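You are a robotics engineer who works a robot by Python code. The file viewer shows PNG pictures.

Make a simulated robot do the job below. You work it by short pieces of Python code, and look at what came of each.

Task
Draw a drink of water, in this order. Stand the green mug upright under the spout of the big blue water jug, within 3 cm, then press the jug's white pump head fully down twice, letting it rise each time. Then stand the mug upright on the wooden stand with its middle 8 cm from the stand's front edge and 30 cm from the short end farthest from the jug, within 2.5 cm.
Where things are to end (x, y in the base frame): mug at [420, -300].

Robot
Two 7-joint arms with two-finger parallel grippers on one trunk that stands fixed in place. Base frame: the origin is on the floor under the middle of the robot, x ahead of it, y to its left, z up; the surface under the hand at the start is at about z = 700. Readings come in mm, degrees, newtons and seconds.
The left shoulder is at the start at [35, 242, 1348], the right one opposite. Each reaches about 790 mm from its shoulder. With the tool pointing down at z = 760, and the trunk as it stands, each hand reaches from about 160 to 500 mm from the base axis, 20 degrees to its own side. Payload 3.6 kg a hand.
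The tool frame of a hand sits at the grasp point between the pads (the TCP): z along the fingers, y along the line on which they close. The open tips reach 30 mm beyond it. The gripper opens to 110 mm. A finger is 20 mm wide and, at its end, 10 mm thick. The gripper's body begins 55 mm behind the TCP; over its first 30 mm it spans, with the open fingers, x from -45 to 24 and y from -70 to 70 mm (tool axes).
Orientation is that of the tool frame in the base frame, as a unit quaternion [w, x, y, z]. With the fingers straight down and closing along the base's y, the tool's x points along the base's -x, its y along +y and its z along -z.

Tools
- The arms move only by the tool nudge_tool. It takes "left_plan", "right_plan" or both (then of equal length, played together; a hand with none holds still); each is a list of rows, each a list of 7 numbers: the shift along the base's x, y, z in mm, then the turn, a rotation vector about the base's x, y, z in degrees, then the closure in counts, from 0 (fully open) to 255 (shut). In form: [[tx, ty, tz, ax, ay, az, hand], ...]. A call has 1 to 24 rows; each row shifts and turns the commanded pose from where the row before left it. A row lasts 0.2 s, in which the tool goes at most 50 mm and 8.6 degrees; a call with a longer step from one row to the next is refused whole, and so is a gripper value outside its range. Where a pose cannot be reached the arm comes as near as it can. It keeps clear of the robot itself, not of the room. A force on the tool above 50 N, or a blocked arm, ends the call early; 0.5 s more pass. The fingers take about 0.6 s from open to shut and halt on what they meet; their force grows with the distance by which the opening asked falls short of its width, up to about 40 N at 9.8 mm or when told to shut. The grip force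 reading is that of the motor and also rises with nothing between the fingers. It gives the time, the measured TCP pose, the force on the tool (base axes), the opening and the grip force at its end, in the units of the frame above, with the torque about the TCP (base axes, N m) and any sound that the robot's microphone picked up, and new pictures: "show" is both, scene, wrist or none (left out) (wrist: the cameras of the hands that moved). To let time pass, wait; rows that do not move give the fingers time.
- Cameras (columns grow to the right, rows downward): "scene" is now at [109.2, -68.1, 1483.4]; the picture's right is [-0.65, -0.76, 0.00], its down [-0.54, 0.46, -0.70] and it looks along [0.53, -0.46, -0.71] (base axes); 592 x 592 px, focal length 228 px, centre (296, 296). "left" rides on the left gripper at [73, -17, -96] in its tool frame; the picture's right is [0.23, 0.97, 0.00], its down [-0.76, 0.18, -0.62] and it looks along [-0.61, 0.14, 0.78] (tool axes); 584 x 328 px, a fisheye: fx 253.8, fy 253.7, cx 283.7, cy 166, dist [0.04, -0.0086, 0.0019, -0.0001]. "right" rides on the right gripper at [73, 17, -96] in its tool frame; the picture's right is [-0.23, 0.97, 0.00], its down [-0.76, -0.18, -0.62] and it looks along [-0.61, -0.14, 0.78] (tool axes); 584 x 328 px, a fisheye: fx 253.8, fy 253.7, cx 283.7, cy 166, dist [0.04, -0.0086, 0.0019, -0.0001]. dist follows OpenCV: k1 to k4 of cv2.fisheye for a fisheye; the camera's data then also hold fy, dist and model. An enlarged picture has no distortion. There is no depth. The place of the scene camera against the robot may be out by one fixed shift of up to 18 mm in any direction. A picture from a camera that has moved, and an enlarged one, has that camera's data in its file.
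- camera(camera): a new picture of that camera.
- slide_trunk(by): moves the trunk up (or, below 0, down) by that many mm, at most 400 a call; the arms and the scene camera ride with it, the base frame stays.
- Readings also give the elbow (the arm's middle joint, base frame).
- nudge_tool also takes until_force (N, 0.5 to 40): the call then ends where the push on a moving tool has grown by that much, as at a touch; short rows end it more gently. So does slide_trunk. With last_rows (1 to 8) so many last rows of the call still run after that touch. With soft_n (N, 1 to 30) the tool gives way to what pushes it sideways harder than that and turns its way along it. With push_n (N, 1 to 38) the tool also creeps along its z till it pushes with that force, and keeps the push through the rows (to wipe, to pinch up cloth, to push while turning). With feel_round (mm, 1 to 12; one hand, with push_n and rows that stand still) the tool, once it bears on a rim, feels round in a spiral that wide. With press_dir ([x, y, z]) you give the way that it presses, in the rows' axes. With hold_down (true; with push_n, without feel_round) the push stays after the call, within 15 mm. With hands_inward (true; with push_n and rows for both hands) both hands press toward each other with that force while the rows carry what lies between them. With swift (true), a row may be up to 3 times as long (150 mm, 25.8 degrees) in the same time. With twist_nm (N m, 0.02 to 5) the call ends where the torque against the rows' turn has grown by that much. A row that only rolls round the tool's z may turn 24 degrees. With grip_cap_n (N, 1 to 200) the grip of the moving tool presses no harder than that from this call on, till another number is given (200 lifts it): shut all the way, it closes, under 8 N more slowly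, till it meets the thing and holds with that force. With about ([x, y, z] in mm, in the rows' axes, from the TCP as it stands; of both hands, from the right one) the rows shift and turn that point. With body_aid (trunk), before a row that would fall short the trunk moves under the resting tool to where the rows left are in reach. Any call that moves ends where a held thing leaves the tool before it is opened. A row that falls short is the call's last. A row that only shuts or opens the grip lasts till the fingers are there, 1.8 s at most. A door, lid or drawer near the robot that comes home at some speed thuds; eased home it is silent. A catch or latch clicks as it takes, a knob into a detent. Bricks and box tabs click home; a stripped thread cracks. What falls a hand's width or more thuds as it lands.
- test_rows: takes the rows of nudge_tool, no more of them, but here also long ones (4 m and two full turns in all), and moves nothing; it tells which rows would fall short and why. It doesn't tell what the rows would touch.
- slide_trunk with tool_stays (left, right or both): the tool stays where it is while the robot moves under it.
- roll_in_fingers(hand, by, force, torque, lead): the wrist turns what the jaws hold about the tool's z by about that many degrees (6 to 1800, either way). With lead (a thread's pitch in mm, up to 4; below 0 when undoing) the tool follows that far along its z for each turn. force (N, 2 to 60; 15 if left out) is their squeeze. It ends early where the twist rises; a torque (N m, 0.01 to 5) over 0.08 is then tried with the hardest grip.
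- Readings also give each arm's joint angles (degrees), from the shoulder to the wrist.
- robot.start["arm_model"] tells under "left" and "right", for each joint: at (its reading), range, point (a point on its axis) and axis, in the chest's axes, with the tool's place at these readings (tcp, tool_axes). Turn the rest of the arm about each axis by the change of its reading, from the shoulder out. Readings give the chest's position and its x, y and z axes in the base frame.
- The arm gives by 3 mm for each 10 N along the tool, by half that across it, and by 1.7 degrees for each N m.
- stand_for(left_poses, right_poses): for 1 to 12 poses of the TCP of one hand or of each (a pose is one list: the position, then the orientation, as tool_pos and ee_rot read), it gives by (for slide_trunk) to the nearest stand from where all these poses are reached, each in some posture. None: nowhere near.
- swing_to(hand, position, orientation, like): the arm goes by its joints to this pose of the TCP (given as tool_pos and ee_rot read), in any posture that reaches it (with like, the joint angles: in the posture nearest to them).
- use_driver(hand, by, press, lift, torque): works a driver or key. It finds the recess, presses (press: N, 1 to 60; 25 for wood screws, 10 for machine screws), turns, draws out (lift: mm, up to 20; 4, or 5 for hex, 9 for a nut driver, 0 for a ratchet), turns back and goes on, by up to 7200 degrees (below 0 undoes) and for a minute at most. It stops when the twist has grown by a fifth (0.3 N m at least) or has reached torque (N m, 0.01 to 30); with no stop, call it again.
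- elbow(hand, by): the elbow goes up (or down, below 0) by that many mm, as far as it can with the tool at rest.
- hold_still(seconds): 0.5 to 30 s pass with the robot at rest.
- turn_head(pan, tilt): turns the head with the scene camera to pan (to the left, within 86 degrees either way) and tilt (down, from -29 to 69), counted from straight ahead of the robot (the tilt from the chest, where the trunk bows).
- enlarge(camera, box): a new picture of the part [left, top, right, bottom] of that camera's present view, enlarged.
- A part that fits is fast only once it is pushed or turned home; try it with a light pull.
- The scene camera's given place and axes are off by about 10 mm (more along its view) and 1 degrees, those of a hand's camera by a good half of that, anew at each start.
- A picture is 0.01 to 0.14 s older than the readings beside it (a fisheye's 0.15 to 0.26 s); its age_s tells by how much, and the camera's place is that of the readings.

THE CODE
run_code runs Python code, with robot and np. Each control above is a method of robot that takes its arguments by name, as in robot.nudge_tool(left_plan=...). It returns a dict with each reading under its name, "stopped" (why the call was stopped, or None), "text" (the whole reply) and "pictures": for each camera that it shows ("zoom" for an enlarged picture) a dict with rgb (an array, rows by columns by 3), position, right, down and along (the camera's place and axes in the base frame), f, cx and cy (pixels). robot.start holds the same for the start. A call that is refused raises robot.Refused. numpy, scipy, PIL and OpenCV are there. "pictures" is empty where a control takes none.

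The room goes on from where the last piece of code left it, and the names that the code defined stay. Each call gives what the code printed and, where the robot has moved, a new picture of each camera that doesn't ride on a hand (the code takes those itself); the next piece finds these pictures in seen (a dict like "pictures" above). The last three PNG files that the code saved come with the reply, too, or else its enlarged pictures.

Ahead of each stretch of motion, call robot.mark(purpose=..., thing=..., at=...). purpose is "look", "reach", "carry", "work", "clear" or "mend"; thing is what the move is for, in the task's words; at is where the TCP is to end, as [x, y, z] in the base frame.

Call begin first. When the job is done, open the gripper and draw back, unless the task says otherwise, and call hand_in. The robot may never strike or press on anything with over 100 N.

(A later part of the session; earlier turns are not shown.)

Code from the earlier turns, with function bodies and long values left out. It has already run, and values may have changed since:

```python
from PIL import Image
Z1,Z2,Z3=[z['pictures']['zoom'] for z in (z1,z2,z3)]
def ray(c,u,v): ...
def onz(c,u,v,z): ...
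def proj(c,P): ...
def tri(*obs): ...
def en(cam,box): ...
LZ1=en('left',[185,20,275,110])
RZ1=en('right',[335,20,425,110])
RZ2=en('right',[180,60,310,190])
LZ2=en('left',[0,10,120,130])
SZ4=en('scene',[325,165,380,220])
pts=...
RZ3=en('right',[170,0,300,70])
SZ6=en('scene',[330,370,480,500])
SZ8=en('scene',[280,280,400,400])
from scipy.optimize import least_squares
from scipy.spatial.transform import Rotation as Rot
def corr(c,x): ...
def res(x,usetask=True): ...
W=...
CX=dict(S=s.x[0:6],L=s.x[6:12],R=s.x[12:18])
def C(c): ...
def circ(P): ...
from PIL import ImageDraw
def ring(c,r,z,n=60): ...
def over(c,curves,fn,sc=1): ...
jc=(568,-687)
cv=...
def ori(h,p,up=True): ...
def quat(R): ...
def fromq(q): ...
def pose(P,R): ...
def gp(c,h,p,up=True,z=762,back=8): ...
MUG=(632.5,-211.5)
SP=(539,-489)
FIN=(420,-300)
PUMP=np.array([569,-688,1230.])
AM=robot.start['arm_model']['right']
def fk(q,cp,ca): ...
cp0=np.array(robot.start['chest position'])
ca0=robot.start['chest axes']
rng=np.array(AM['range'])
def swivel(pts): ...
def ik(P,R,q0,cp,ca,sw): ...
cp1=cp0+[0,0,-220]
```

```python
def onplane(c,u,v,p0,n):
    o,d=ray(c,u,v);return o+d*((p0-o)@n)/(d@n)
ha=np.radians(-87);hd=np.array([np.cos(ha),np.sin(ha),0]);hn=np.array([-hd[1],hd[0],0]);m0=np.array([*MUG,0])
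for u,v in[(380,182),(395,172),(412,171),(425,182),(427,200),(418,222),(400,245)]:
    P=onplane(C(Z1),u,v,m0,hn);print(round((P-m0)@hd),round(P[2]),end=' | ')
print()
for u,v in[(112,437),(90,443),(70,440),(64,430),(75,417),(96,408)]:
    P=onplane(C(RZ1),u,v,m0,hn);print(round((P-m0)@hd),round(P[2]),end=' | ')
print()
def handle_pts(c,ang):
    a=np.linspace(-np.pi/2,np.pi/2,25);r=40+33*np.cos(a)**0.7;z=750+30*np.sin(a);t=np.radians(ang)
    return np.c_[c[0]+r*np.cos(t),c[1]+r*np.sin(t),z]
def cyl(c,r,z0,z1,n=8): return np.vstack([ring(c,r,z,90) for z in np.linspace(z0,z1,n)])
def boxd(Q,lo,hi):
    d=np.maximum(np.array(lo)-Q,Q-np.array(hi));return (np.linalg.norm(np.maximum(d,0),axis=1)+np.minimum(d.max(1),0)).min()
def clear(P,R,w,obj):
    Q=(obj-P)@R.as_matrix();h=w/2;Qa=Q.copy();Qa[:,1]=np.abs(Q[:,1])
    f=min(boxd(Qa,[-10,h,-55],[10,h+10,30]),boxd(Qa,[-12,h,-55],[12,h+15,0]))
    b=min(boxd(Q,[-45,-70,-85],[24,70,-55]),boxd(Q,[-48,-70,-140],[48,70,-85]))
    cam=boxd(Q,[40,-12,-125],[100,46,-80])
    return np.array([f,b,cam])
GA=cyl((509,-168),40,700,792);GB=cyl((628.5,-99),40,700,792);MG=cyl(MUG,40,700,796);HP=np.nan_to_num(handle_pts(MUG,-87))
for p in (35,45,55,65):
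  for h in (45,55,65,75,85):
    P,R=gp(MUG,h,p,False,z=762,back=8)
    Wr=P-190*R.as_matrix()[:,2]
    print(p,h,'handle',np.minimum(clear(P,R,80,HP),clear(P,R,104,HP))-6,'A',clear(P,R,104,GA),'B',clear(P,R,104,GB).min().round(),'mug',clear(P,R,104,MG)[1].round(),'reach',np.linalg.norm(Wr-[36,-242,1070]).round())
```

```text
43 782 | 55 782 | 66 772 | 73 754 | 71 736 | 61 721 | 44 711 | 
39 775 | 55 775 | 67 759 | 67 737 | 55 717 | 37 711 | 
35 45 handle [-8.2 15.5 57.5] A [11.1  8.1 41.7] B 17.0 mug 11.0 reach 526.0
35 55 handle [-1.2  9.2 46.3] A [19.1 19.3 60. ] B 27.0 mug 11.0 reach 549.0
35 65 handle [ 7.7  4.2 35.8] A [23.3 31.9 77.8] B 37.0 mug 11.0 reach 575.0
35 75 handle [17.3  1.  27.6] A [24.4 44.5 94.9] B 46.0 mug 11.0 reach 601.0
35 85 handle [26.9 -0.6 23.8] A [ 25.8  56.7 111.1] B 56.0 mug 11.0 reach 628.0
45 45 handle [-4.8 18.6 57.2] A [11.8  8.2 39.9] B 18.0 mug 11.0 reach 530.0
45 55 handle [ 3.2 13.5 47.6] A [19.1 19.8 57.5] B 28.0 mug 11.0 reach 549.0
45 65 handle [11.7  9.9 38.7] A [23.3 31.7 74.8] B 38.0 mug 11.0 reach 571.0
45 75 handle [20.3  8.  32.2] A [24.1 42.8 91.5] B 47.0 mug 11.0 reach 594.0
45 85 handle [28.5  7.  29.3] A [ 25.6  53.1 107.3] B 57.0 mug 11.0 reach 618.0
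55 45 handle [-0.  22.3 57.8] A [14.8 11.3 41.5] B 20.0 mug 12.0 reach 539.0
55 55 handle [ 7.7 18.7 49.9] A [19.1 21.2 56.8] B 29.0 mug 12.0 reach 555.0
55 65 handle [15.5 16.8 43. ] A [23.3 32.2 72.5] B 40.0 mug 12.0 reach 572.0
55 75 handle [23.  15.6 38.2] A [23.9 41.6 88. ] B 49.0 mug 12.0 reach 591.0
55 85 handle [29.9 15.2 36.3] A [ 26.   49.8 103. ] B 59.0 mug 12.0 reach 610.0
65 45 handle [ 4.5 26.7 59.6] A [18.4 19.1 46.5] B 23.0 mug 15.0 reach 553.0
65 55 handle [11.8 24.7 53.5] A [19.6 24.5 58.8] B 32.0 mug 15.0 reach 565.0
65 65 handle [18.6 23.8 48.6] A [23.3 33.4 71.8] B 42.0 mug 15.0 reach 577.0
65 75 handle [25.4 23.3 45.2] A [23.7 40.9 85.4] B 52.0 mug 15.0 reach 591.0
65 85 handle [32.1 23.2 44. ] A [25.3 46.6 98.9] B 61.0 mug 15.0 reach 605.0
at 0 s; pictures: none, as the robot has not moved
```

```python
PI=52
ps=[pose(*gp(MUG,65,PI,False)),pose(*gp((MUG[0]+15,MUG[1]),65,PI,False)),pose(*gp(MUG,65,PI,False,back=130)),pose(*gp(SP,-45,PI,False)),pose(*gp(SP,-45,PI,False,back=130)),pose(*gp(FIN,0,PI,False)),pose(*gp(FIN,-20,PI,False))]
print('mug only',robot.stand_for(right_poses=ps)['text'])
for pp in (15,20,25,30,35,40):
    print(pp,robot.stand_for(right_poses=ps+[pose(PUMP+[-18,18,55],ori(-45,pp,False)),pose(PUMP+[-18,18,0],ori(-45,pp,False))])['text'])
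cp1=cp0+[0,0,-270]
for sw in (20,35,50):
    P,R=gp(MUG,65,PI,False,back=140)
    q,c=ik(P,R,np.array([20,24,0,90,82,-74,-23.]),cp1,ca0,sw);print(sw,q,c)
    for t in np.linspace(0,1,11):
        p,M,pt=fk(np.array(AM['at'])*(1-t)+q*t,cp1,ca0);print('  ',round(t,1),p,np.round(M[:,2],2),pt[3],pt[5])
```

```text
mug only by: -200.0
15 by: -200.0
20 by: -200.0
25 by: -200.0
30 by: -200.0
35 by: -200.0
40 by: -200.0
20 [  53.4   23.6   -6.6   65.4  100.  -122.2  -16.3] 7.925000995107807e-26
   0.0 [ 343.9 -450.8 1304.7] [ 0. -0. -1.] [ 210.8 -246.1 1339. ] [ 343.7 -450.6 1494.7]
   0.1 [ 317.7 -533.5 1282. ] [-0.2 -0.3 -0.9] [ 247.3 -261.6 1309.4] [ 365.4 -480.1 1458. ]
   0.2 [ 303.8 -611.9 1292.8] [-0.4 -0.6 -0.7] [ 278.4 -276.1 1274.4] [ 383.1 -500.3 1424.6]
   0.3 [ 315.5 -670.6 1334.9] [-0.5 -0.8 -0.3] [ 303.4 -289.6 1234.9] [ 400.3 -511.1 1394.1]
   0.4 [ 363.5 -692.2 1392.9] [-0.3 -0.9  0.1] [ 321.9 -302.2 1191.8] [ 419.7 -512.9 1364.5]
   0.5 [ 449.3 -665.  1437. ] [ 0.  -0.8  0.6] [ 333.3 -313.8 1146.3] [ 442.9 -506.3 1332.6]
   0.6 [ 556.8 -590.2 1432.4] [ 0.5 -0.5  0.7] [ 337.3 -324.7 1099.4] [ 469.9 -492.4 1294.5]
   0.7 [ 652.9 -485.9 1356.2] [ 0.8 -0.1  0.6] [ 333.8 -335.  1052.1] [ 498.4 -472.7 1246.3]
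   0.8 [ 700.3 -382.5 1213.2] [0.9 0.3 0.1] [ 322.5 -344.8 1005.8] [ 524.4 -448.8 1185.2]
   0.9 [ 678.2 -311.1 1037.1] [ 0.7  0.6 -0.4] [ 303.7 -354.2  961.6] [ 542.5 -422.5 1110.1]
   1.0 [ 596.1 -289.6  872.3] [ 0.3  0.6 -0.8] [ 277.4 -363.6  921. ] [ 546.7 -395.6 1022.2]
35 [  55.4   31.1  -20.4   65.4  106.6 -110.9  -18.8] 2.1280243579129407e-25
   0.0 [ 343.9 -450.8 1304.7] [ 0. -0. -1.] [ 210.8 -246.1 1339. ] [ 343.7 -450.6 1494.7]
   0.1 [ 312.7 -536.7 1283.2] [-0.2 -0.3 -0.9] [ 245.7 -265.6 1310.5] [ 357.4 -486.2 1460.9]
   0.2 [ 289.4 -616.1 1295.7] [-0.4 -0.6 -0.7] [ 275.4 -283.9 1276.6] [ 367.9 -509.7 1432.2]
   0.3 [ 288.4 -674.6 1342.9] [-0.5 -0.8 -0.3] [ 299.  -300.9 1238.4] [ 379.9 -521.2 1407.8]
   0.4 [ 324.9 -695.2 1410.8] [-0.4 -0.9  0.1] [ 316.3 -316.6 1196.9] [ 397.3 -521.3 1384.8]
   0.5 [ 406.1 -666.2 1467.9] [-0.1 -0.8  0.6] [ 326.9 -331.2 1153.1] [ 422.  -511.6 1358.5]
   0.6 [ 519.6 -589.4 1473.7] [ 0.3 -0.5  0.8] [ 330.3 -344.8 1107.9] [ 453.5 -493.9 1323.3]
   0.7 [ 630.7 -483.6 1399.4] [ 0.8 -0.1  0.7] [ 326.4 -357.8 1062.5] [ 488.4 -470.7 1274.1]
   0.8 [ 695.  -379.9 1247. ] [0.9 0.3 0.2] [ 315.  -370.2 1018. ] [ 520.7 -444.8 1207.5]
   0.9 [ 682.2 -309.4 1053.7] [ 0.7  0.6 -0.4] [ 296.1 -382.4  975.8] [ 542.9 -418.9 1122.6]
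   1.0 [ 596.1 -289.6  872.3] [ 0.3  0.6 -0.8] [ 269.9 -394.5  937.4] [ 546.7 -395.6 1022.1]
50 [ 59.9  38.  -35.8  65.4 113.6 -99.7 -22.3] 1.0671415658785371e-23
   0.0 [ 343.9 -450.8 1304.7] [ 0. -0. -1.] [ 210.8 -246.1 1339. ] [ 343.7 -450.6 1494.7]
   0.1 [ 306.8 -539.6 1286.5] [-0.2 -0.2 -0.9] [ 243.1 -269.3 1312.4] [ 347.5 -491.5 1465.8]
   0.2 [ 273.4 -619.  1302.4] [-0.4 -0.5 -0.7] [ 270.5 -290.9 1280.8] [ 349.3 -516.8 1443.6]
   0.3 [ 259.6 -674.9 1356.1] [-0.5 -0.8 -0.4] [ 292.4 -310.7 1245.2] [ 355.6 -526.9 1426.9]
   0.4 [ 284.6 -691.  1434.8] [-0.5 -0.9  0.1] [ 308.5 -329.  1206.5] [ 371.2 -523.3 1411.6]
   0.5 [ 361.3 -656.3 1504.7] [-0.2 -0.8  0.6] [ 318.5 -345.9 1165.5] [ 398.4 -508.6 1391.1]
   0.6 [ 480.9 -574.6 1520.2] [ 0.2 -0.5  0.8] [ 322.  -361.7 1123. ] [ 435.9 -486.  1358.2]
   0.7 [ 607.4 -467.  1446.2] [ 0.7 -0.   0.7] [ 318.6 -376.7 1080. ] [ 478.7 -459.5 1306.5]
   0.8 [ 688.8 -366.1 1282.6] [0.9 0.3 0.3] [ 308.  -391.4 1037.8] [ 518.2 -433.2 1232.3]
   0.9 [ 685.9 -301.9 1070.7] [ 0.7  0.6 -0.3] [ 290.  -405.9  997.7] [ 544.3 -410.8 1135.8]
   1.0 [ 596.1 -289.6  872.3] [ 0.3  0.6 -0.8] [ 264.8 -420.5  961.5] [ 546.7 -395.6 1022.1]
at 0 s; pictures: scene
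```

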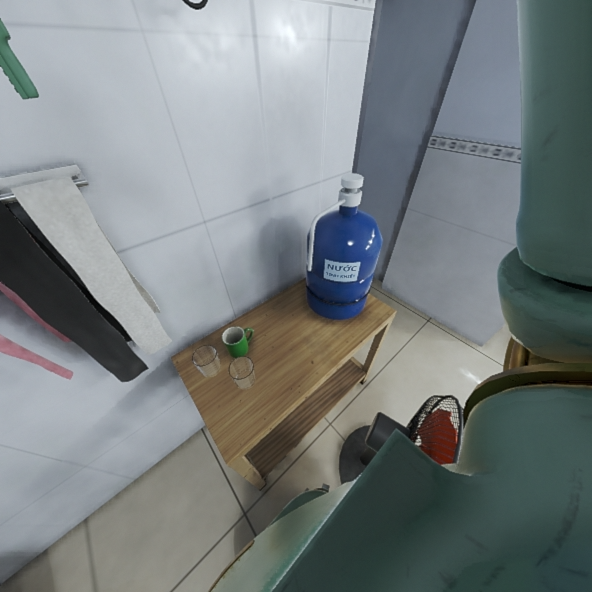

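```python
def rowsbetween(P0,R0_,P1,R1,g,n=1):
    d=(np.array(P1)-P0)/n;r=np.degrees((R1*R0_.inv()).as_rotvec())/n
    return [[*map(float,d),*map(float,r),g] for _ in range(n)]
Ps=np.array(robot.start['right_tool_pos']);Rs=fromq(robot.start['right_ee_rot'])
up=np.array([0,0,240.])
wp=[(Ps,Rs)]+[(P+up,R) for P,R in (gp(MUG,65,PI,False,z=880),gp(MUG,65,PI,False),gp(SP,-45,PI,False),gp(SP,-45,PI,False,back=150),(PUMP+[-18,18,50],ori(-45,30,False)))]
rows=sum([rowsbetween(*a,*b,0) for a,b in zip(wp,wp[1:])],[])
print(robot.test_rows(right_plan=rows)['text'])
qs=np.array(AM['at'])
def evalswing(q):
    T=[fk(qs*(1-t)+q*t,cp0,ca0) for t in np.linspace(0,1,21)];Pp=np.array([a[0] for a in T])
    a,b=Pp[0],Pp[-1];s=np.clip((Pp-a)@(b-a)/((b-a)@(b-a)),0,1)
    return np.linalg.norm(Pp-a-s[:,None]*(b-a),axis=1).max(),Pp[:,0].max(),np.linalg.norm(np.diff(Pp,axis=0),axis=1).sum()
for P in ([450,-300,1150],[550,-270,1150],[420,-380,1200]):
  for h,p in((0,30),(30,20),(30,52),(65,20),(65,52)):
    for sw in (0,30,60):
        q,c=ik(np.array(P,float),ori(h,p,False),np.array([40,24,0,80,82,-74,-23.]),cp0,ca0,sw)
        print(P,h,p,sw,np.round(q),round(c,1),np.round(evalswing(q)))
```

```text
every row is in reach
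[450, -300, 1150] 0 30 0 [  6.   1.  13. 137.  41. -98.  22.] 0.0 [213. 522. 951.]
[450, -300, 1150] 0 30 30 [  3.  28.   0. 137.  41. -89.  47.] 0.0 [ 259.  520. 1153.]
[450, -300, 1150] 0 30 60 [  8.  54. -16. 137.  37. -80.  72.] 0.0 [ 304.  522. 1391.]
[450, -300, 1150] 30 20 0 [   8.    3.   29.  126.   86. -100.   -9.] 0.0 [271. 521. 938.]
[450, -300, 1150] 30 20 30 [ -2.  27.  17. 126.  81. -70.  -6.] 0.0 [ 298.  510. 1100.]
[450, -300, 1150] 30 20 60 [ -8.  52.   5. 126.  73. -41.   3.] 0.0 [ 328.  506. 1296.]
[450, -300, 1150] 30 52 0 [  25.    8.   19.  123.  101. -158.   40.] 0.0 [ 256.  555. 1106.]
[450, -300, 1150] 30 52 30 [  19.   33.    5.  123.   93. -121.   35.] 0.0 [ 296.  545. 1271.]
[450, -300, 1150] 30 52 60 [ 22.  58. -14. 123.  90. -90.  34.] 0.0 [ 340.  538. 1502.]
[450, -300, 1150] 65 20 0 [  22.   13.   31.  101.  130. -138.   -6.] 0.0 [ 300.  562. 1037.]
[450, -300, 1150] 65 20 30 [  13.   33.   14.  101.  127. -101.  -26.] 0.0 [ 320.  558. 1166.]
[450, -300, 1150] 65 20 60 [ 10.  55.  -4. 101. 136. -71. -44.] 0.0 [ 343.  561. 1350.]
[450, -300, 1150] 65 52 0 [  29.   21.   14.  107.  134. -164.   27.] 6.6 [ 285.  551. 1200.]
[450, -300, 1150] 65 52 30 [  27.   35.    4.  107.  121. -132.    7.] 0.0 [ 303.  560. 1292.]
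[450, -300, 1150] 65 52 60 [ 31.  58. -18. 107. 118. -96.  -8.] 0.0 [ 338.  564. 1510.]
[550, -270, 1150] 0 30 0 [ 21.   1.   4. 117.  30. -89.  23.] 0.0 [ 186.  608. 1031.]
[550, -270, 1150] 0 30 30 [ 23.  26. -14. 117.  35. -85.  48.] 0.0 [ 235.  608. 1239.]
[550, -270, 1150] 0 30 60 [ 36.  48. -39. 117.  37. -77.  73.] 0.0 [ 292.  609. 1497.]
[550, -270, 1150] 30 20 0 [ 21.   6.  17. 108.  72. -87. -13.] 0.0 [ 232.  608. 1003.]
[550, -270, 1150] 30 20 30 [ 17.  29.  -1. 108.  73. -62.  -4.] 0.0 [ 256.  602. 1168.]
[550, -270, 1150] 30 20 60 [ 24.  52. -24. 108.  67. -37.   9.] 0.0 [ 284.  598. 1371.]
[550, -270, 1150] 30 52 0 [  37.    7.   10.  102.   74. -133.   20.] 0.0 [ 240.  642. 1147.]
[550, -270, 1150] 30 52 30 [  37.   29.  -11.  102.   82. -111.   27.] 0.0 [ 264.  633. 1321.]
[550, -270, 1150] 30 52 60 [ 49.  49. -38. 102.  87. -85.  30.] 0.0 [ 310.  626. 1559.]
[550, -270, 1150] 65 20 0 [  36.   14.   19.   80.  112. -120.  -24.] 0.0 [ 285.  655. 1091.]
[550, -270, 1150] 65 20 30 [ 33.  32.  -3.  80. 121. -93. -34.] 0.0 [ 279.  651. 1212.]
[550, -270, 1150] 65 20 60 [ 41.  49. -32.  80. 137. -69. -49.] 0.0 [ 292.  653. 1382.]
[550, -270, 1150] 65 52 0 [  45.   11.   12.   84.  105. -152.    4.] 0.0 [ 272.  655. 1195.]
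[550, -270, 1150] 65 52 30 [  45.   30.  -12.   84.  108. -120.   -5.] 0.0 [ 273.  652. 1334.]
[550, -270, 1150] 65 52 60 [ 56.  47. -42.  84. 116. -92. -15.] 0.0 [ 307.  651. 1542.]
[420, -380, 1200] 0 30 0 [  14.    7.   31.  139.   68. -119.   26.] 0.0 [272. 472. 902.]
[420, -380, 1200] 0 30 30 [  1.  31.  23. 139.  65. -97.  40.] 0.0 [ 315.  464. 1084.]
[420, -380, 1200] 0 30 60 [-13.  57.  19. 139.  57. -75.  56.] 0.0 [ 360.  462. 1295.]
[420, -380, 1200] 30 20 0 [  15.   12.   43.  124.  106. -119.    3.] 0.0 [315. 471. 913.]
[420, -380, 1200] 30 20 30 [ -2.  32.  34. 124. 101. -84.  -5.] 0.0 [ 354.  461. 1075.]
[420, -380, 1200] 30 20 60 [-21.  54.  31. 124. 101. -51. -12.] 0.0 [ 401.  453. 1295.]
[420, -380, 1200] 30 52 0 [  25.   27.   26.  122.  128. -164.   54.] 7.1 [ 319.  488. 1127.]
[420, -380, 1200] 30 52 30 [  18.   41.   20.  122.  113. -132.   36.] 0.0 [ 345.  491. 1218.]
[420, -380, 1200] 30 52 60 [  6.  65.  13. 122. 107. -94.  25.] 0.0 [ 395.  488. 1432.]
[420, -380, 1200] 65 20 0 [  27.   22.   39.   98.  157. -160.   17.] 0.0 [330. 495. 998.]
[420, -380, 1200] 65 20 30 [  13.   40.   26.   98.  143. -115.  -18.] 0.0 [ 362.  506. 1112.]
[420, -380, 1200] 65 20 60 [  2.  61.  14.  98. 150. -86. -41.] 0.0 [ 398.  507. 1286.]
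[420, -380, 1200] 65 52 0 [  29.   38.   18.  104.  152. -164.   29.] 23.4 [ 335.  494. 1198.]
[420, -380, 1200] 65 52 30 [  27.   44.   15.  104.  142. -147.   15.] 0.0 [ 343.  503. 1234.]
[420, -380, 1200] 65 52 60 [  22.   66.   -1.  104.  134. -107.  -11.] 0.0 [ 382.  516. 1431.]
at 0 s; pictures: scene
```

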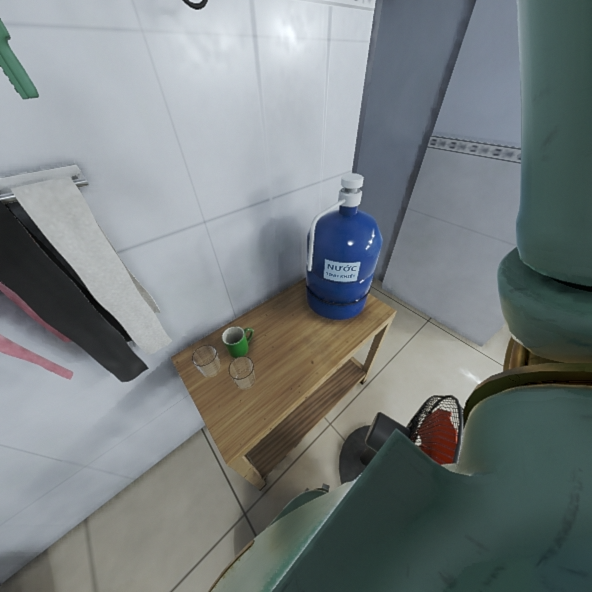

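```python
out=[]
for P in ([560,-270,1150],[600,-270,1150],[560,-320,1150],[600,-320,1150],[600,-300,1220],[560,-300,1110]):
  for h,p in((0,30),(0,50),(15,30),(15,50),(30,35)):
    for sw in (0,12):
        q,c=ik(np.array(P,float),ori(h,p,False),np.array([30,10,0,100,50,-94,20.]),cp0,ca0,sw)
        e=evalswing(q)
        if e[0]<205: print(P,h,p,sw,np.round(q),round(c,1),np.round(e))
```

```text
[560, -270, 1150] 0 30 0 [ 22.   2.   4. 114.  30. -88.  23.] 0.0 [ 188.  616. 1036.]
[560, -270, 1150] 0 30 12 [ 22.  11.  -3. 114.  32. -87.  33.] 0.0 [ 203.  615. 1112.]
[560, -270, 1150] 15 30 0 [ 24.   4.  10. 112.  50. -92.   8.] 0.0 [ 205.  617. 1035.]
[600, -270, 1150] 0 30 0 [ 28.   2.   4. 105.  28. -84.  21.] 0.0 [ 204.  648. 1055.]
[560, -320, 1150] 0 30 0 [ 23.   4.  11. 113.  37. -88.  17.] 0.0 [202. 607. 997.]
[600, -300, 1220] 0 30 0 [ 37.   5.   7. 107.  37. -98.  25.] 0.0 [ 203.  636. 1038.]
[560, -300, 1110] 0 30 0 [ 18.   3.   9. 110.  31. -79.  14.] 0.0 [ 193.  617. 1010.]
[560, -300, 1110] 0 30 12 [ 18.  12.   2. 110.  32. -77.  25.] 0.0 [ 202.  617. 1082.]
at 0 s; pictures: none, as the robot has not moved
```

```python
Pt=np.array([550,-268,1130.]);Rt=ori(5,33,False)
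q,c=ik(Pt,Rt,np.array([30,10,0,100,50,-94,20.]),cp0,ca0,0);print(q,evalswing(q))
robot.mark(purpose='reach',thing='green mug',at=[float(a) for a in gp(MUG,65,PI,False)[0]])
r=robot.swing_to(hand='right',position=Pt.tolist(),orientation=quat(Rt),like=[float(a) for a in q]);print(r['text'])
```

```text
[ 20.4   2.    6.1 114.1  36.7 -90.6  18.1] (np.float64(193.73898097150547), np.float64(615.824571917118), np.float64(1044.2505196730638))
clock: 6.2
left_tool_pos: [411.7, -19.3, 1482.7]
left_ee_rot: [-0.001, -0.001, 1.0, 0.0]
left_contact_force: [-0.4, 0.0, -0.5]
left_torque: [0.01, 0.03, 0.02]
left_grip_width: 110.2
left_grasp_force: 0.1
left_joint angles: [140.0, -2.6, -103.9, 54.0, -92.2, 134.5, -172.3]
left_elbow: [249.6, 201.5, 1573.2]
right_tool_pos: [549.9, -268.0, 1129.7]
right_ee_rot: [0.478, -0.037, 0.877, 0.021]
right_contact_force: [0.0, 0.2, -0.3]
right_torque: [0.04, 0.02, 0.01]
right_grip_width: 110.1
right_grasp_force: 0.0
right_joint angles: [36.6, 49.7, -41.0, 114.2, 40.6, -71.0, 66.9]
right_elbow: [175.6, -468.5, 1180.5]
trunk travel left (down, up): [-462.0, 301.0]
chest position: [16.4, -0.3, 1349.3]
chest axes: [[0.9991, 0.0, -0.0419], [0.0, 1.0, 0.0002], [0.0419, -0.0002, 0.9991]]
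head pan, tilt: [-40.5, 45.3]
at 6 s; pictures: scene
```

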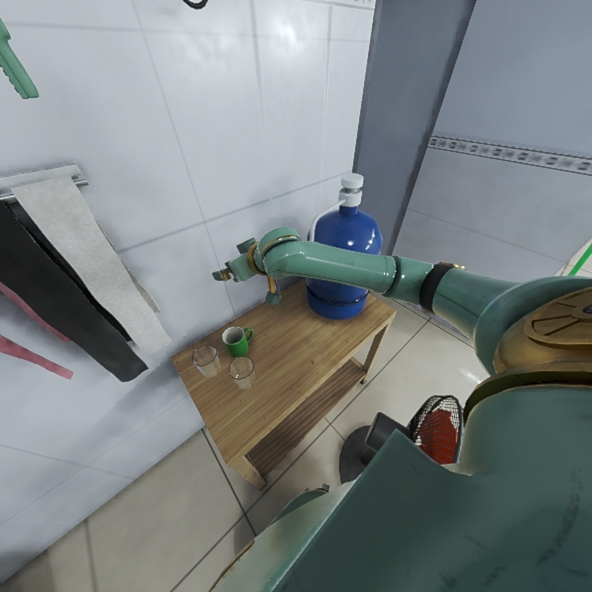

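```python
def brief(r):
    global last
    last=r
    print('stopped',r['stopped'],*[f"\n {k}: {r[k]}" for k in r if k.startswith('right_') or k in('clock','chest position','chest axes','left_tool_pos')])
    ex=[l for l in r['text'].split('\n') if not l.startswith(('left_','right_','clock','chest','trunk travel','head pan'))]
    print(' extra:',ex)
r=robot.slide_trunk(by=-240);brief(r)
R1=robot.camera(camera='right')['pictures']['right']
Image.fromarray(R1['rgb']).resize((1168,656),Image.LANCZOS).save('r.png')
SZ=en('scene',[170,190,340,360]);Image.fromarray(SZ['rgb']).save('s.png')
```

```text
stopped None 
 clock: 9.7 
 left_tool_pos: [410.3, -19.9, 1243.8] 
 right_tool_pos: [550.8, -268.8, 891.4] 
 right_ee_rot: [0.478, -0.038, 0.877, 0.022] 
 right_contact_force: [-0.2, -0.5, 0.3] 
 right_torque: [0.0, 0.02, -0.02] 
 right_grip_width: 110.1 
 right_grasp_force: 0.1 
 right_joint angles: [27.5, 45.4, -21.4, 128.6, 41.4, -81.2, 62.3] 
 right_elbow: [183.9, -457.6, 893.0] 
 chest position: [81.2, -0.6, 1109.2] 
 chest axes: [[0.9743, 0.0, -0.2254], [0.0, 1.0, 0.0001], [0.2254, -0.0001, 0.9743]]
 extra: []
at 10 s; pictures: scene, r.png, s.png
```

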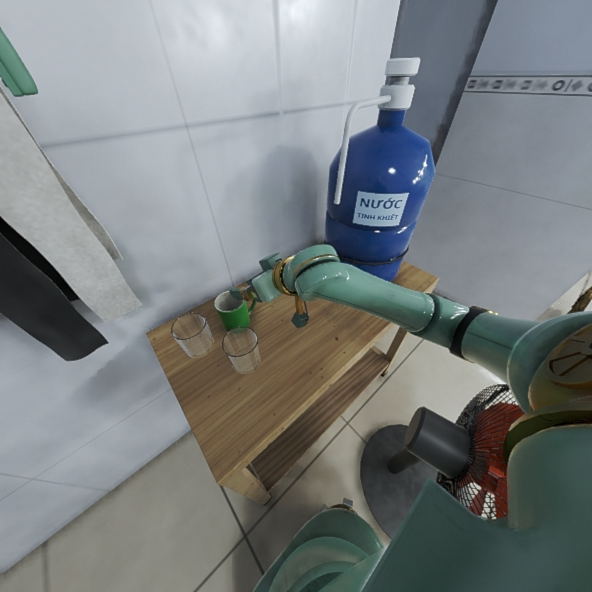

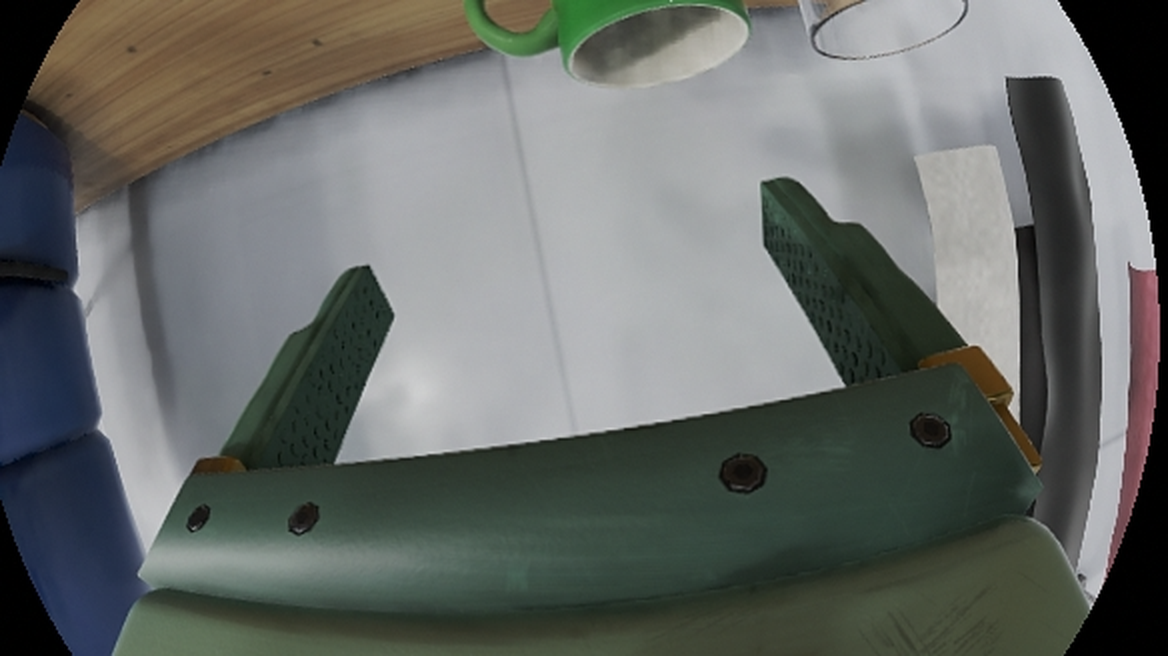

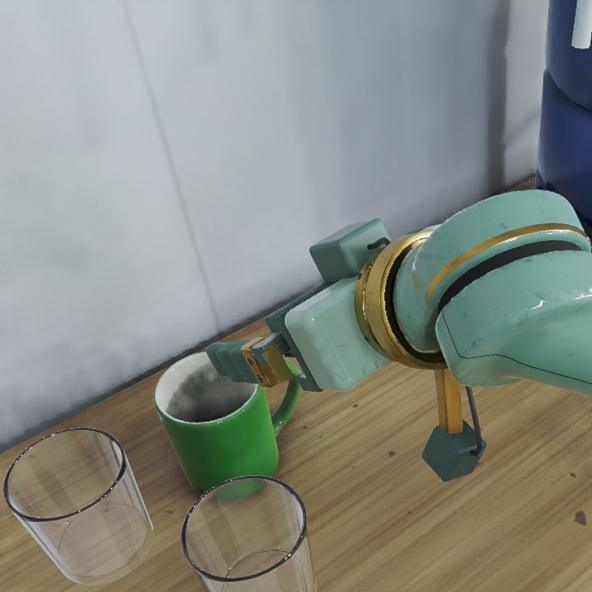

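```python
TA=en('scene',[310,40,440,215]);TB=en('scene',[140,255,445,490]);TL=en('left',[0,0,170,150])
for c in(TA,TB): c['cam']='S'
TL['cam']='L'
for n in ('spout','pump','spoutroot'): print(n,proj(C(TA),W[n]),proj(C(TL),W[n]))
for n in ('big','fl','fr','bl','k4','k5','k6','mugrim'): print(n,proj(C(TB),W[n]))
```

```text
spout [169.2 556.9] [188.6 484.7]
pump [397.2  62.6] [-800.9  585.2]
spoutroot [346.9 196.7] [-389.3  536.4]
big [382.8 231.5]
fl [154.4 512.6]
fr [580.7 113.4]
bl [ 12.2 219.9]
k4 [262.5 378.5]
k5 [194.1 330.1]
k6 [135.  344.1]
mugrim [175.3 158.1]
at 10 s; pictures: 040_zoom.png, 041_zoom.png, 042_zoom.png
```

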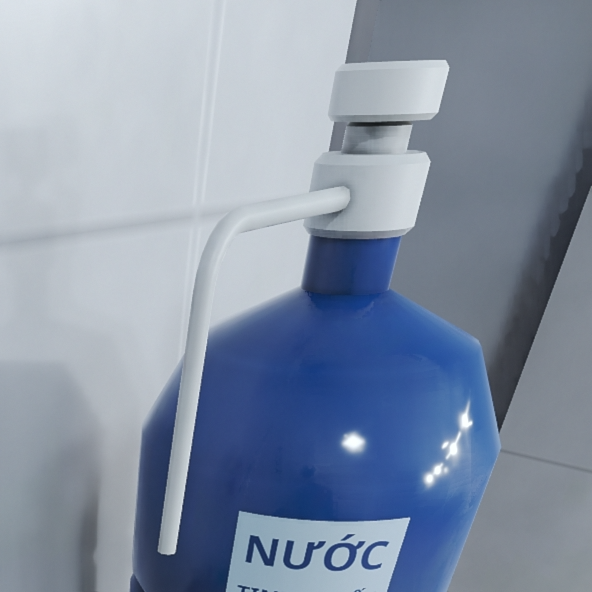

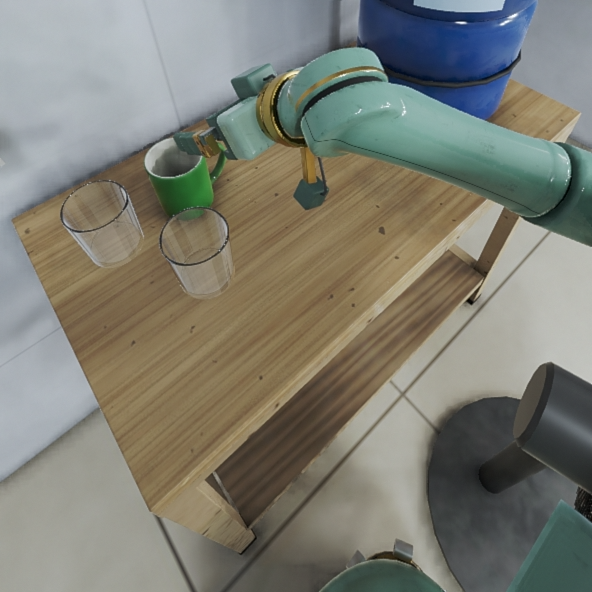

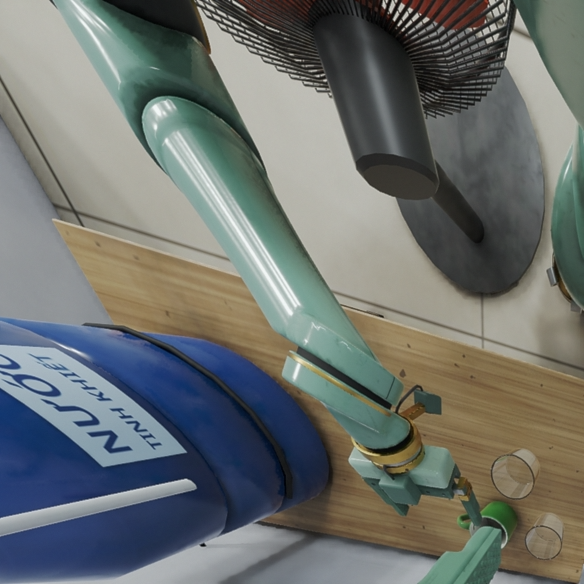

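```python
print('spout',tri(*[(C(c),u,v) for c,u,v in pts['spout']+[(TA,167,551),(TL,193,485)]]))
print('pump',tri(*[(C(c),u,v) for c,u,v in pts['pump']+[(TA,393,61)]]))
from scipy.interpolate import PchipInterpolator
def cnt(w): return float(np.clip(255*(1-w/110.),0,255))
def cur(): return np.array(last['right_tool_pos']),fromq(last['right_ee_rot'])
def path(keys,n,ease=True):
    # keys: [t,x,y,z,heading,pitch,opening]; smooth curve through them, n rows
    K=np.array(keys,float);f=PchipInterpolator(K[:,0],K[:,1:]);s=np.linspace(0,1,n+1)
    if ease: s=0.45*s+0.55*(3*s*s-2*s**3)
    V=f(K[0,0]+s*(K[-1,0]-K[0,0]));return [(v[:3],ori(v[3],v[4],False),v[5]) for v in V]
def torows(pp,start=None):
    rows=[];P0,R0_=start if start is not None else pp[0][:2]
    for P,R,w in pp[1:]:
        rows+=rowsbetween(P0,R0_,P,R,cnt(w));P0,R0_=P,R
    a=np.array(rows);print('rows',len(a),'max step',np.linalg.norm(a[:,:3],axis=1).max().round(1),np.linalg.norm(a[:,3:6],axis=1).max().round(1))
    return rows
G,RG=gp(MUG,65,PI,False)
PRE=G+[-12,-26,78]
P0,R0c=cur()
pp=path([[0,*P0,5,33,110],[1,*PRE,65,PI,110]],10)
rows=torows(pp,(P0,R0c))
print('clear',[min(clear(P,R,w,o).min() for P,R,w in pp).round() for o in(GA,GB,MG,HP)])
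t=robot.test_rows(right_plan=rows)['text'];print(t)
if t.startswith('every row'):
    robot.mark(purpose='reach',thing='green mug',at=G.tolist())
    r=robot.nudge_tool(right_plan=rows);brief(r)
    R2=robot.camera(camera='right')['pictures']['right']
    over(R2,[ring(MUG,40,796),ring(MUG,39,702),HP,ring((509,-168),40,792),ring((628.5,-99),40,792)],'r.png',2)
```

```text
spout (array([ 538.7, -487. ,  998.8]), [np.float64(0.842942189576658), np.float64(2.132241266349641), np.float64(0.7134899672238162), np.float64(3.1671782210600594), np.float64(3.0304641025432764)])
pump (array([ 568.7, -686. , 1231. ]), [np.float64(0.2727823490640347), np.float64(1.4317528007655806), np.float64(1.7035642356755327)])
rows 10 max step 10.8 8.0
clear [np.float64(36.0), np.float64(77.0), np.float64(28.0), np.float64(51.0)]
every row is in reach
stopped None 
 clock: 12.2 
 left_tool_pos: [412.1, -19.0, 1242.2] 
 right_tool_pos: [617.5, -241.0, 846.5] 
 right_ee_rot: [0.273, -0.507, 0.799, 0.174] 
 right_contact_force: [-0.3, -0.3, 0.0] 
 right_torque: [0.01, -0.02, 0.04] 
 right_grip_width: 110.1 
 right_grasp_force: 0.0 
 right_joint angles: [60.2, 41.6, -39.7, 81.9, 107.3, -87.4, -17.7] 
 right_elbow: [298.0, -434.6, 954.6] 
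 chest position: [81.5, -0.8, 1109.1] 
 chest axes: [[0.9742, 0.0001, -0.2257], [0.0, 1.0, 0.0003], [0.2257, -0.0003, 0.9742]]
 extra: ["right joints allow a turn about the tool's z of: [200.0, -160.0]"]
at 12 s; pictures: scene, r.png
```

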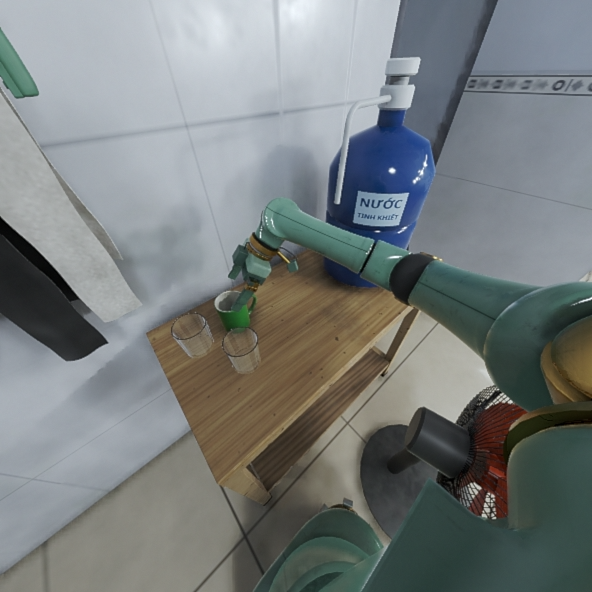

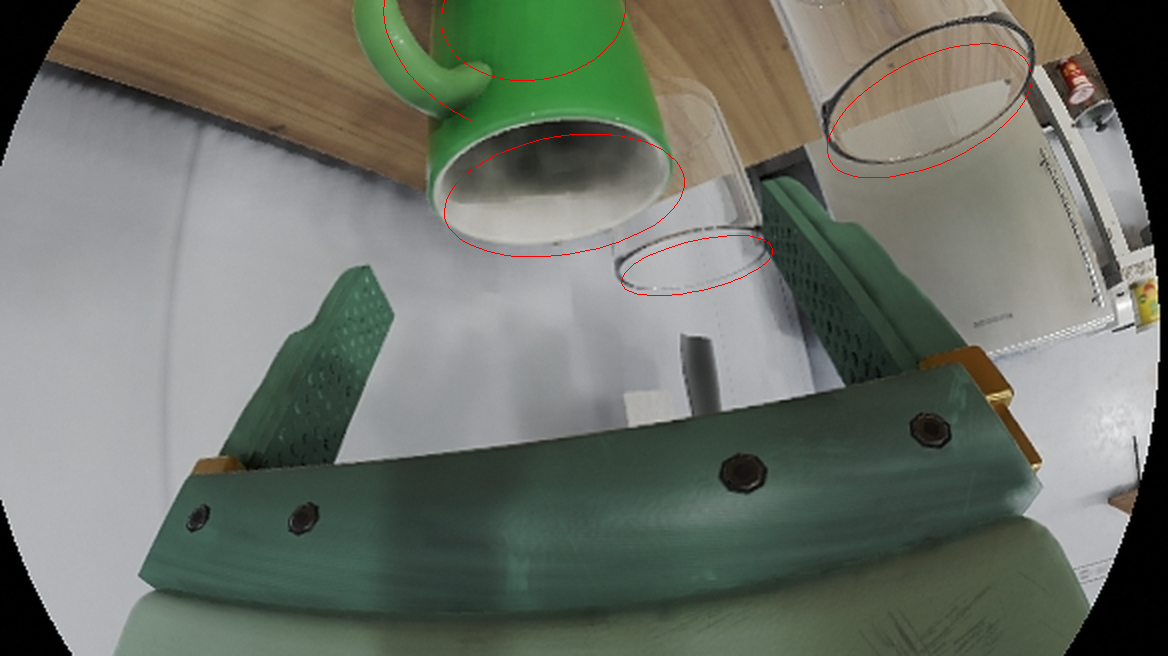

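```python
dT=Rs.inv().apply(CX['R'][:3]);rT=Rs.inv().apply(CX['R'][3:])
def CR(c,Rtool): return corr({k:v for k,v in c.items() if k!='cam'},np.r_[Rtool.apply(dT),Rtool.apply(rT)])
P0,R0c=cur();c2=CR(R2,R0c)
tips=[P0+R0c.apply(np.array([[10,s*55,-20],[10,s*55,30],[-10,s*55,30],[-10,s*55,-20]])) for s in(1,-1)]
over(c2,[ring(MUG,40,796),ring(MUG,39,702),HP,ring((509,-168),40,792),ring((628.5,-99),40,792)]+tips,'r.png',2)
rim=[(429,200),(445,165),(500,130),(580,117),(640,125),(672,160),(655,200),(600,232),(520,246),(460,234)]
for z in (790,793,796): print(z,circ([onz(c2,u/2,v/2,z) for u,v in rim]),circ([onz(R2,u/2,v/2,z) for u,v in rim]))
print([proj(R2,t[1:3])*2 for t in tips],[proj(c2,t[1:3])*2 for t in tips])
```

```text
790 (array([ 636.8, -210.4]), np.float64(40.73645273341545)) (array([ 635.5, -213.9]), np.float64(40.75136499044283))
793 (array([ 634. , -214.7]), np.float64(39.34489666251673)) (array([ 632.7, -218.2]), np.float64(39.34128315685763))
796 (array([ 631.2, -219. ]), np.float64(37.95334059162162)) (array([ 629.8, -222.6]), np.float64(37.931201323280284))
[array([[759.9, 199.1],
       [761.6, 260. ]]), array([[387.4, 275.7],
       [413. , 326.7]])] [array([[759.7, 191.8],
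       [762. , 254.7]]), array([[380.6, 271.1],
       [407.1, 323.2]])]
at 12 s; pictures: r.png
```

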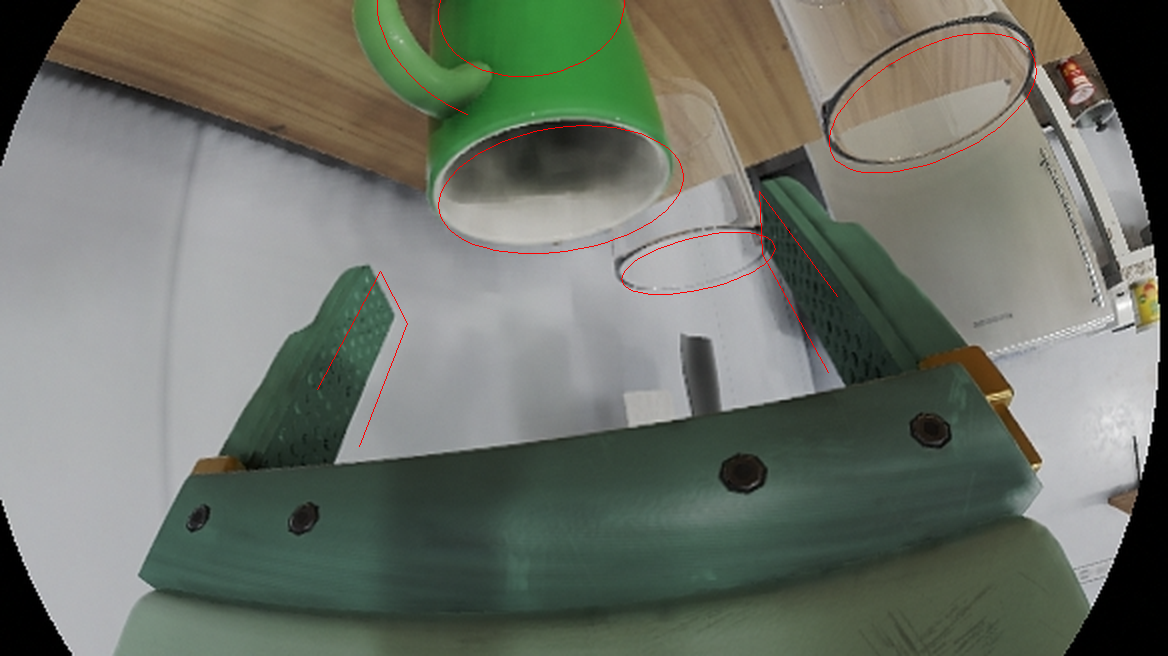

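```python
MUG=(633.2,-212.0);G,RG=gp(MUG,65,PI,False,z=761)
pp=path([[0,*PRE,65,PI,110],[1,*G,65,PI,104]],6)
rows=torows(pp)
print('clear',[min(clear(P,R,w,o).min() for P,R,w in pp).round() for o in(GA,GB,MG,HP)])
rows+=[[0,0,0,0,0,0,cnt(96)],[0,0,0,0,0,0,255]]
robot.mark(purpose='reach',thing='green mug',at=G.tolist())
r=robot.nudge_tool(right_plan=rows,grip_cap_n=30);brief(r)
def wrist(fn='r.png'):
    c=robot.camera(camera='right')['pictures']['right'];Image.fromarray(c['rgb']).resize((1168,656),Image.LANCZOS).save(fn);return c
def zoom(cam,box,fn):
    c=en(cam,box);c['cam']={'scene':'S','left':'L','right':'R'}[cam];Image.fromarray(c['rgb']).save(fn);return c
R3=wrist();c=zoom('scene',[160,230,320,390],'s.png')
```

```text
rows 6 max step 17.4 0.0
clear [np.float64(23.0), np.float64(39.0), np.float64(11.0), np.float64(20.0)]
stopped None 
 clock: 15.0 
 left_tool_pos: [412.4, -18.9, 1242.0] 
 right_tool_pos: [632.6, -216.4, 767.2] 
 right_ee_rot: [0.274, -0.509, 0.798, 0.172] 
 right_contact_force: [1.9, -1.2, 1.6] 
 right_mean force: [0.22, -0.47, 1.03] 
 right_torque: [0.06, 0.06, 0.03] 
 right_grip_width: 77.5 
 right_grasp_force: 29.1 
 right_joint angles: [56.2, 33.3, -40.5, 71.1, 99.2, -79.2, -28.4] 
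 right_elbow: [300.4, -398.7, 925.1] 
 chest position: [81.6, -0.7, 1109.1] 
 chest axes: [[0.9742, 0.0, -0.2259], [0.0001, 1.0, 0.0002], [0.2259, -0.0002, 0.9742]]
 extra: ["right joints allow a turn about the tool's z of: [200.0, -140.0]"]
at 15 s; pictures: scene, r.png, s.png
```

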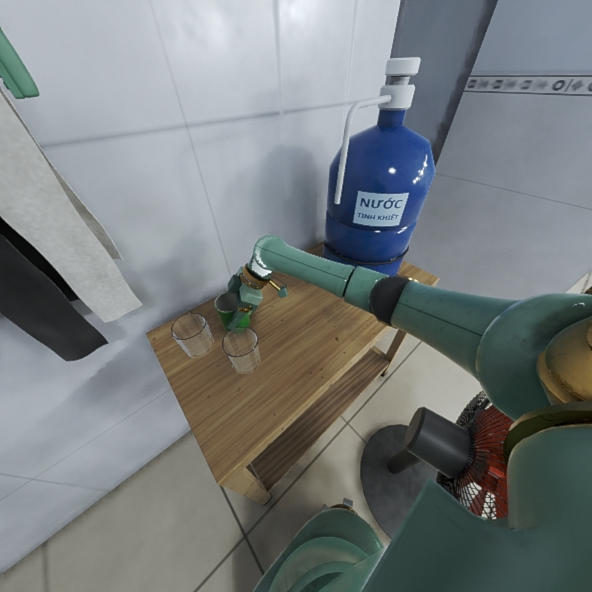

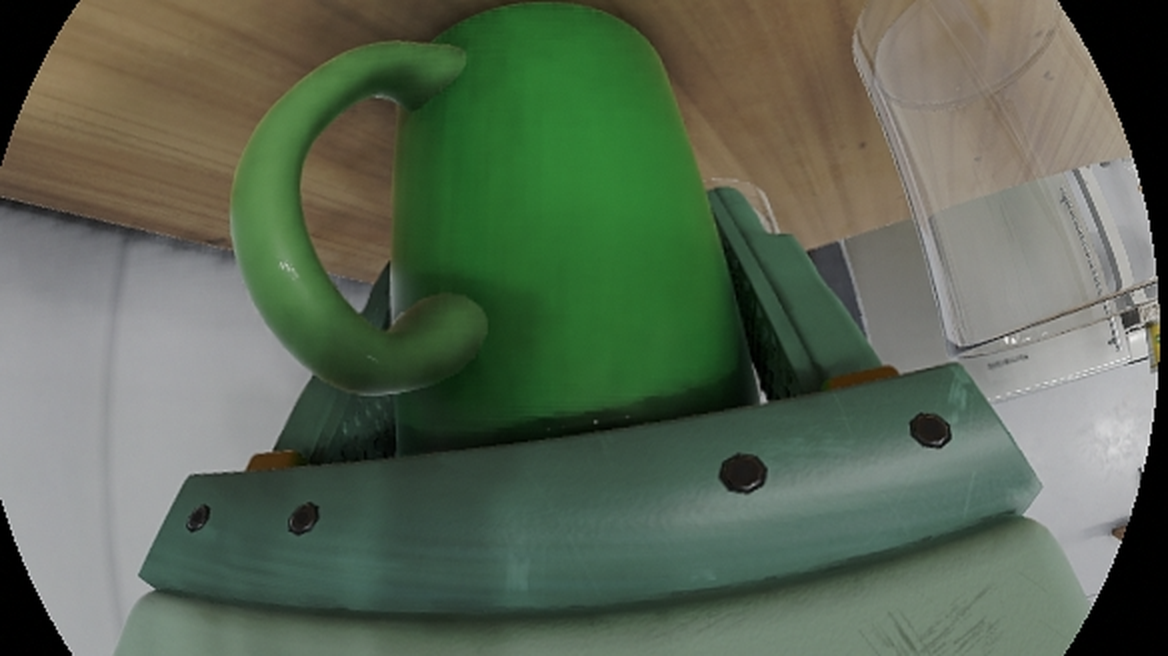

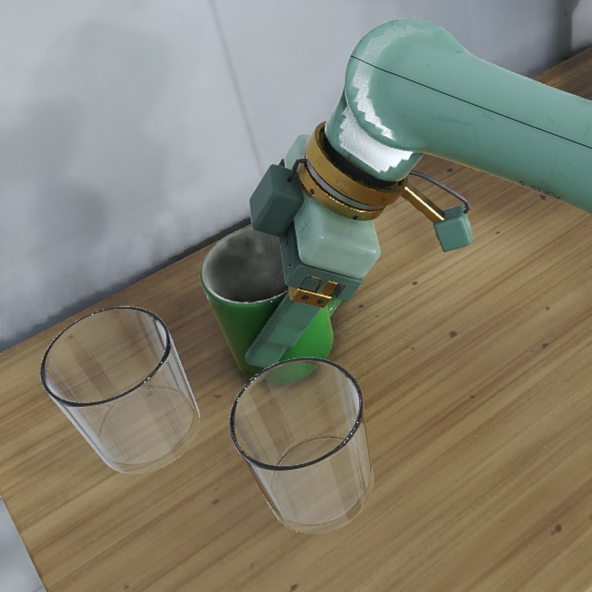

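```python
SP=(539,-487.5);GS,RS=gp(SP,-45,PI,False,z=761)
pp=path([[0,*G,65,PI,0],[0.13,629,-226,797,62,PI,0],[0.5,608,-335,802,14,PI,0],[0.85,549,-462,795,-37,PI,0],[1,*(GS+[0,0,6]),-45,PI,0]],22)
rows=torows(pp)
spt=np.array([[539,-487,z] for z in range(998,1130,10)],float);JUG=cyl((570,-690),138,700,1050,20)
print('clear',[min(clear(P,R,80,o).min() for P,R,w in pp).round() for o in(GA,GB,JUG,spt)],'wrist-spout',min(np.linalg.norm(spt-(P-190*R.as_matrix()[:,2]),axis=1).min() for P,R,w in pp))
t=robot.test_rows(right_plan=rows)['text'];print(t)
if t.startswith('every row'):
    robot.mark(purpose='carry',thing='green mug',at=GS.tolist())
    r=robot.nudge_tool(right_plan=rows);brief(r)
    R4=wrist();c=zoom('scene',[270,170,430,330],'s.png');cl=zoom('left',[50,10,200,130],'l.png')
```

```text
rows 22 max step 25.9 9.5
clear [np.float64(32.0), np.float64(39.0), np.float64(22.0), np.float64(68.0)] wrist-spout 137.13524239561053
every row is in reach
Traceback (most recent call last):
  File "code22", line 10, in <module>
    r=robot.nudge_tool(right_plan=rows);brief(r)
Refused: row 9 steps farther than a row can; nothing moved
at 15 s; pictures: scene
```

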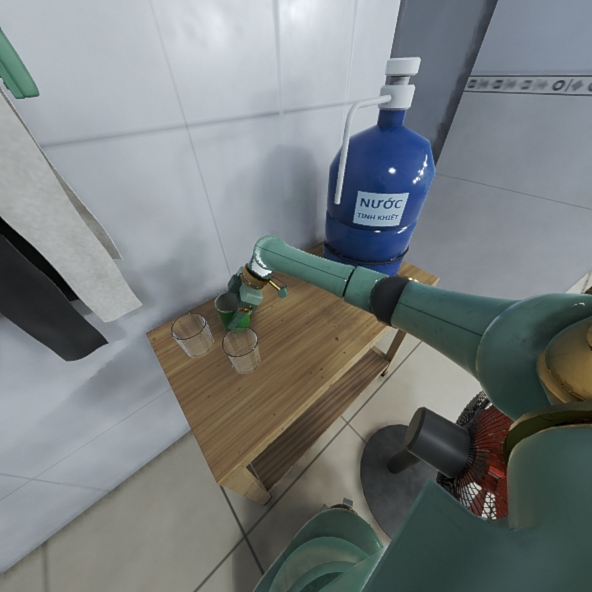

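```python
pp=path([[0,*G,65,PI,0],[0.15,629,-226,797,62,PI,0],[0.5,608,-335,802,13,PI,0],[0.84,549,-462,795,-37,PI,0],[1,*(GS+[0,0,6]),-45,PI,0]],23,ease=False)
rows=torows(pp)
print('clear',[min(clear(P,R,80,o).min() for P,R,w in pp).round() for o in(GA,GB,JUG,spt)])
robot.mark(purpose='carry',thing='green mug',at=GS.tolist())
r=robot.nudge_tool(right_plan=rows);brief(r)
R4=wrist();c=zoom('scene',[270,170,430,330],'s.png');cl=zoom('left',[50,10,200,130],'l.png')
```

```text
rows 23 max step 20.9 7.6
clear [np.float64(32.0), np.float64(39.0), np.float64(22.0), np.float64(68.0)]
stopped None 
 clock: 20.0 
 left_tool_pos: [412.5, -19.1, 1242.0] 
 right_tool_pos: [535.0, -483.2, 772.2] 
 right_ee_rot: [0.298, 0.363, 0.874, -0.127] 
 right_contact_force: [0.6, -0.2, -2.8] 
 right_torque: [0.0, 0.01, 0.03] 
 right_grip_width: 77.5 
 right_grasp_force: 29.5 
 right_joint angles: [29.0, 55.3, -25.0, 101.1, 48.6, -93.4, 99.6] 
 right_elbow: [176.4, -489.6, 932.0] 
 chest position: [81.7, -0.9, 1109.0] 
 chest axes: [[0.9741, 0.0001, -0.226], [0.0, 1.0, 0.0004], [0.226, -0.0004, 0.9741]]
 extra: ["right joints allow a turn about the tool's z of: [170.0, -290.0]"]
at 20 s; pictures: scene, r.png, s.png, l.png
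```

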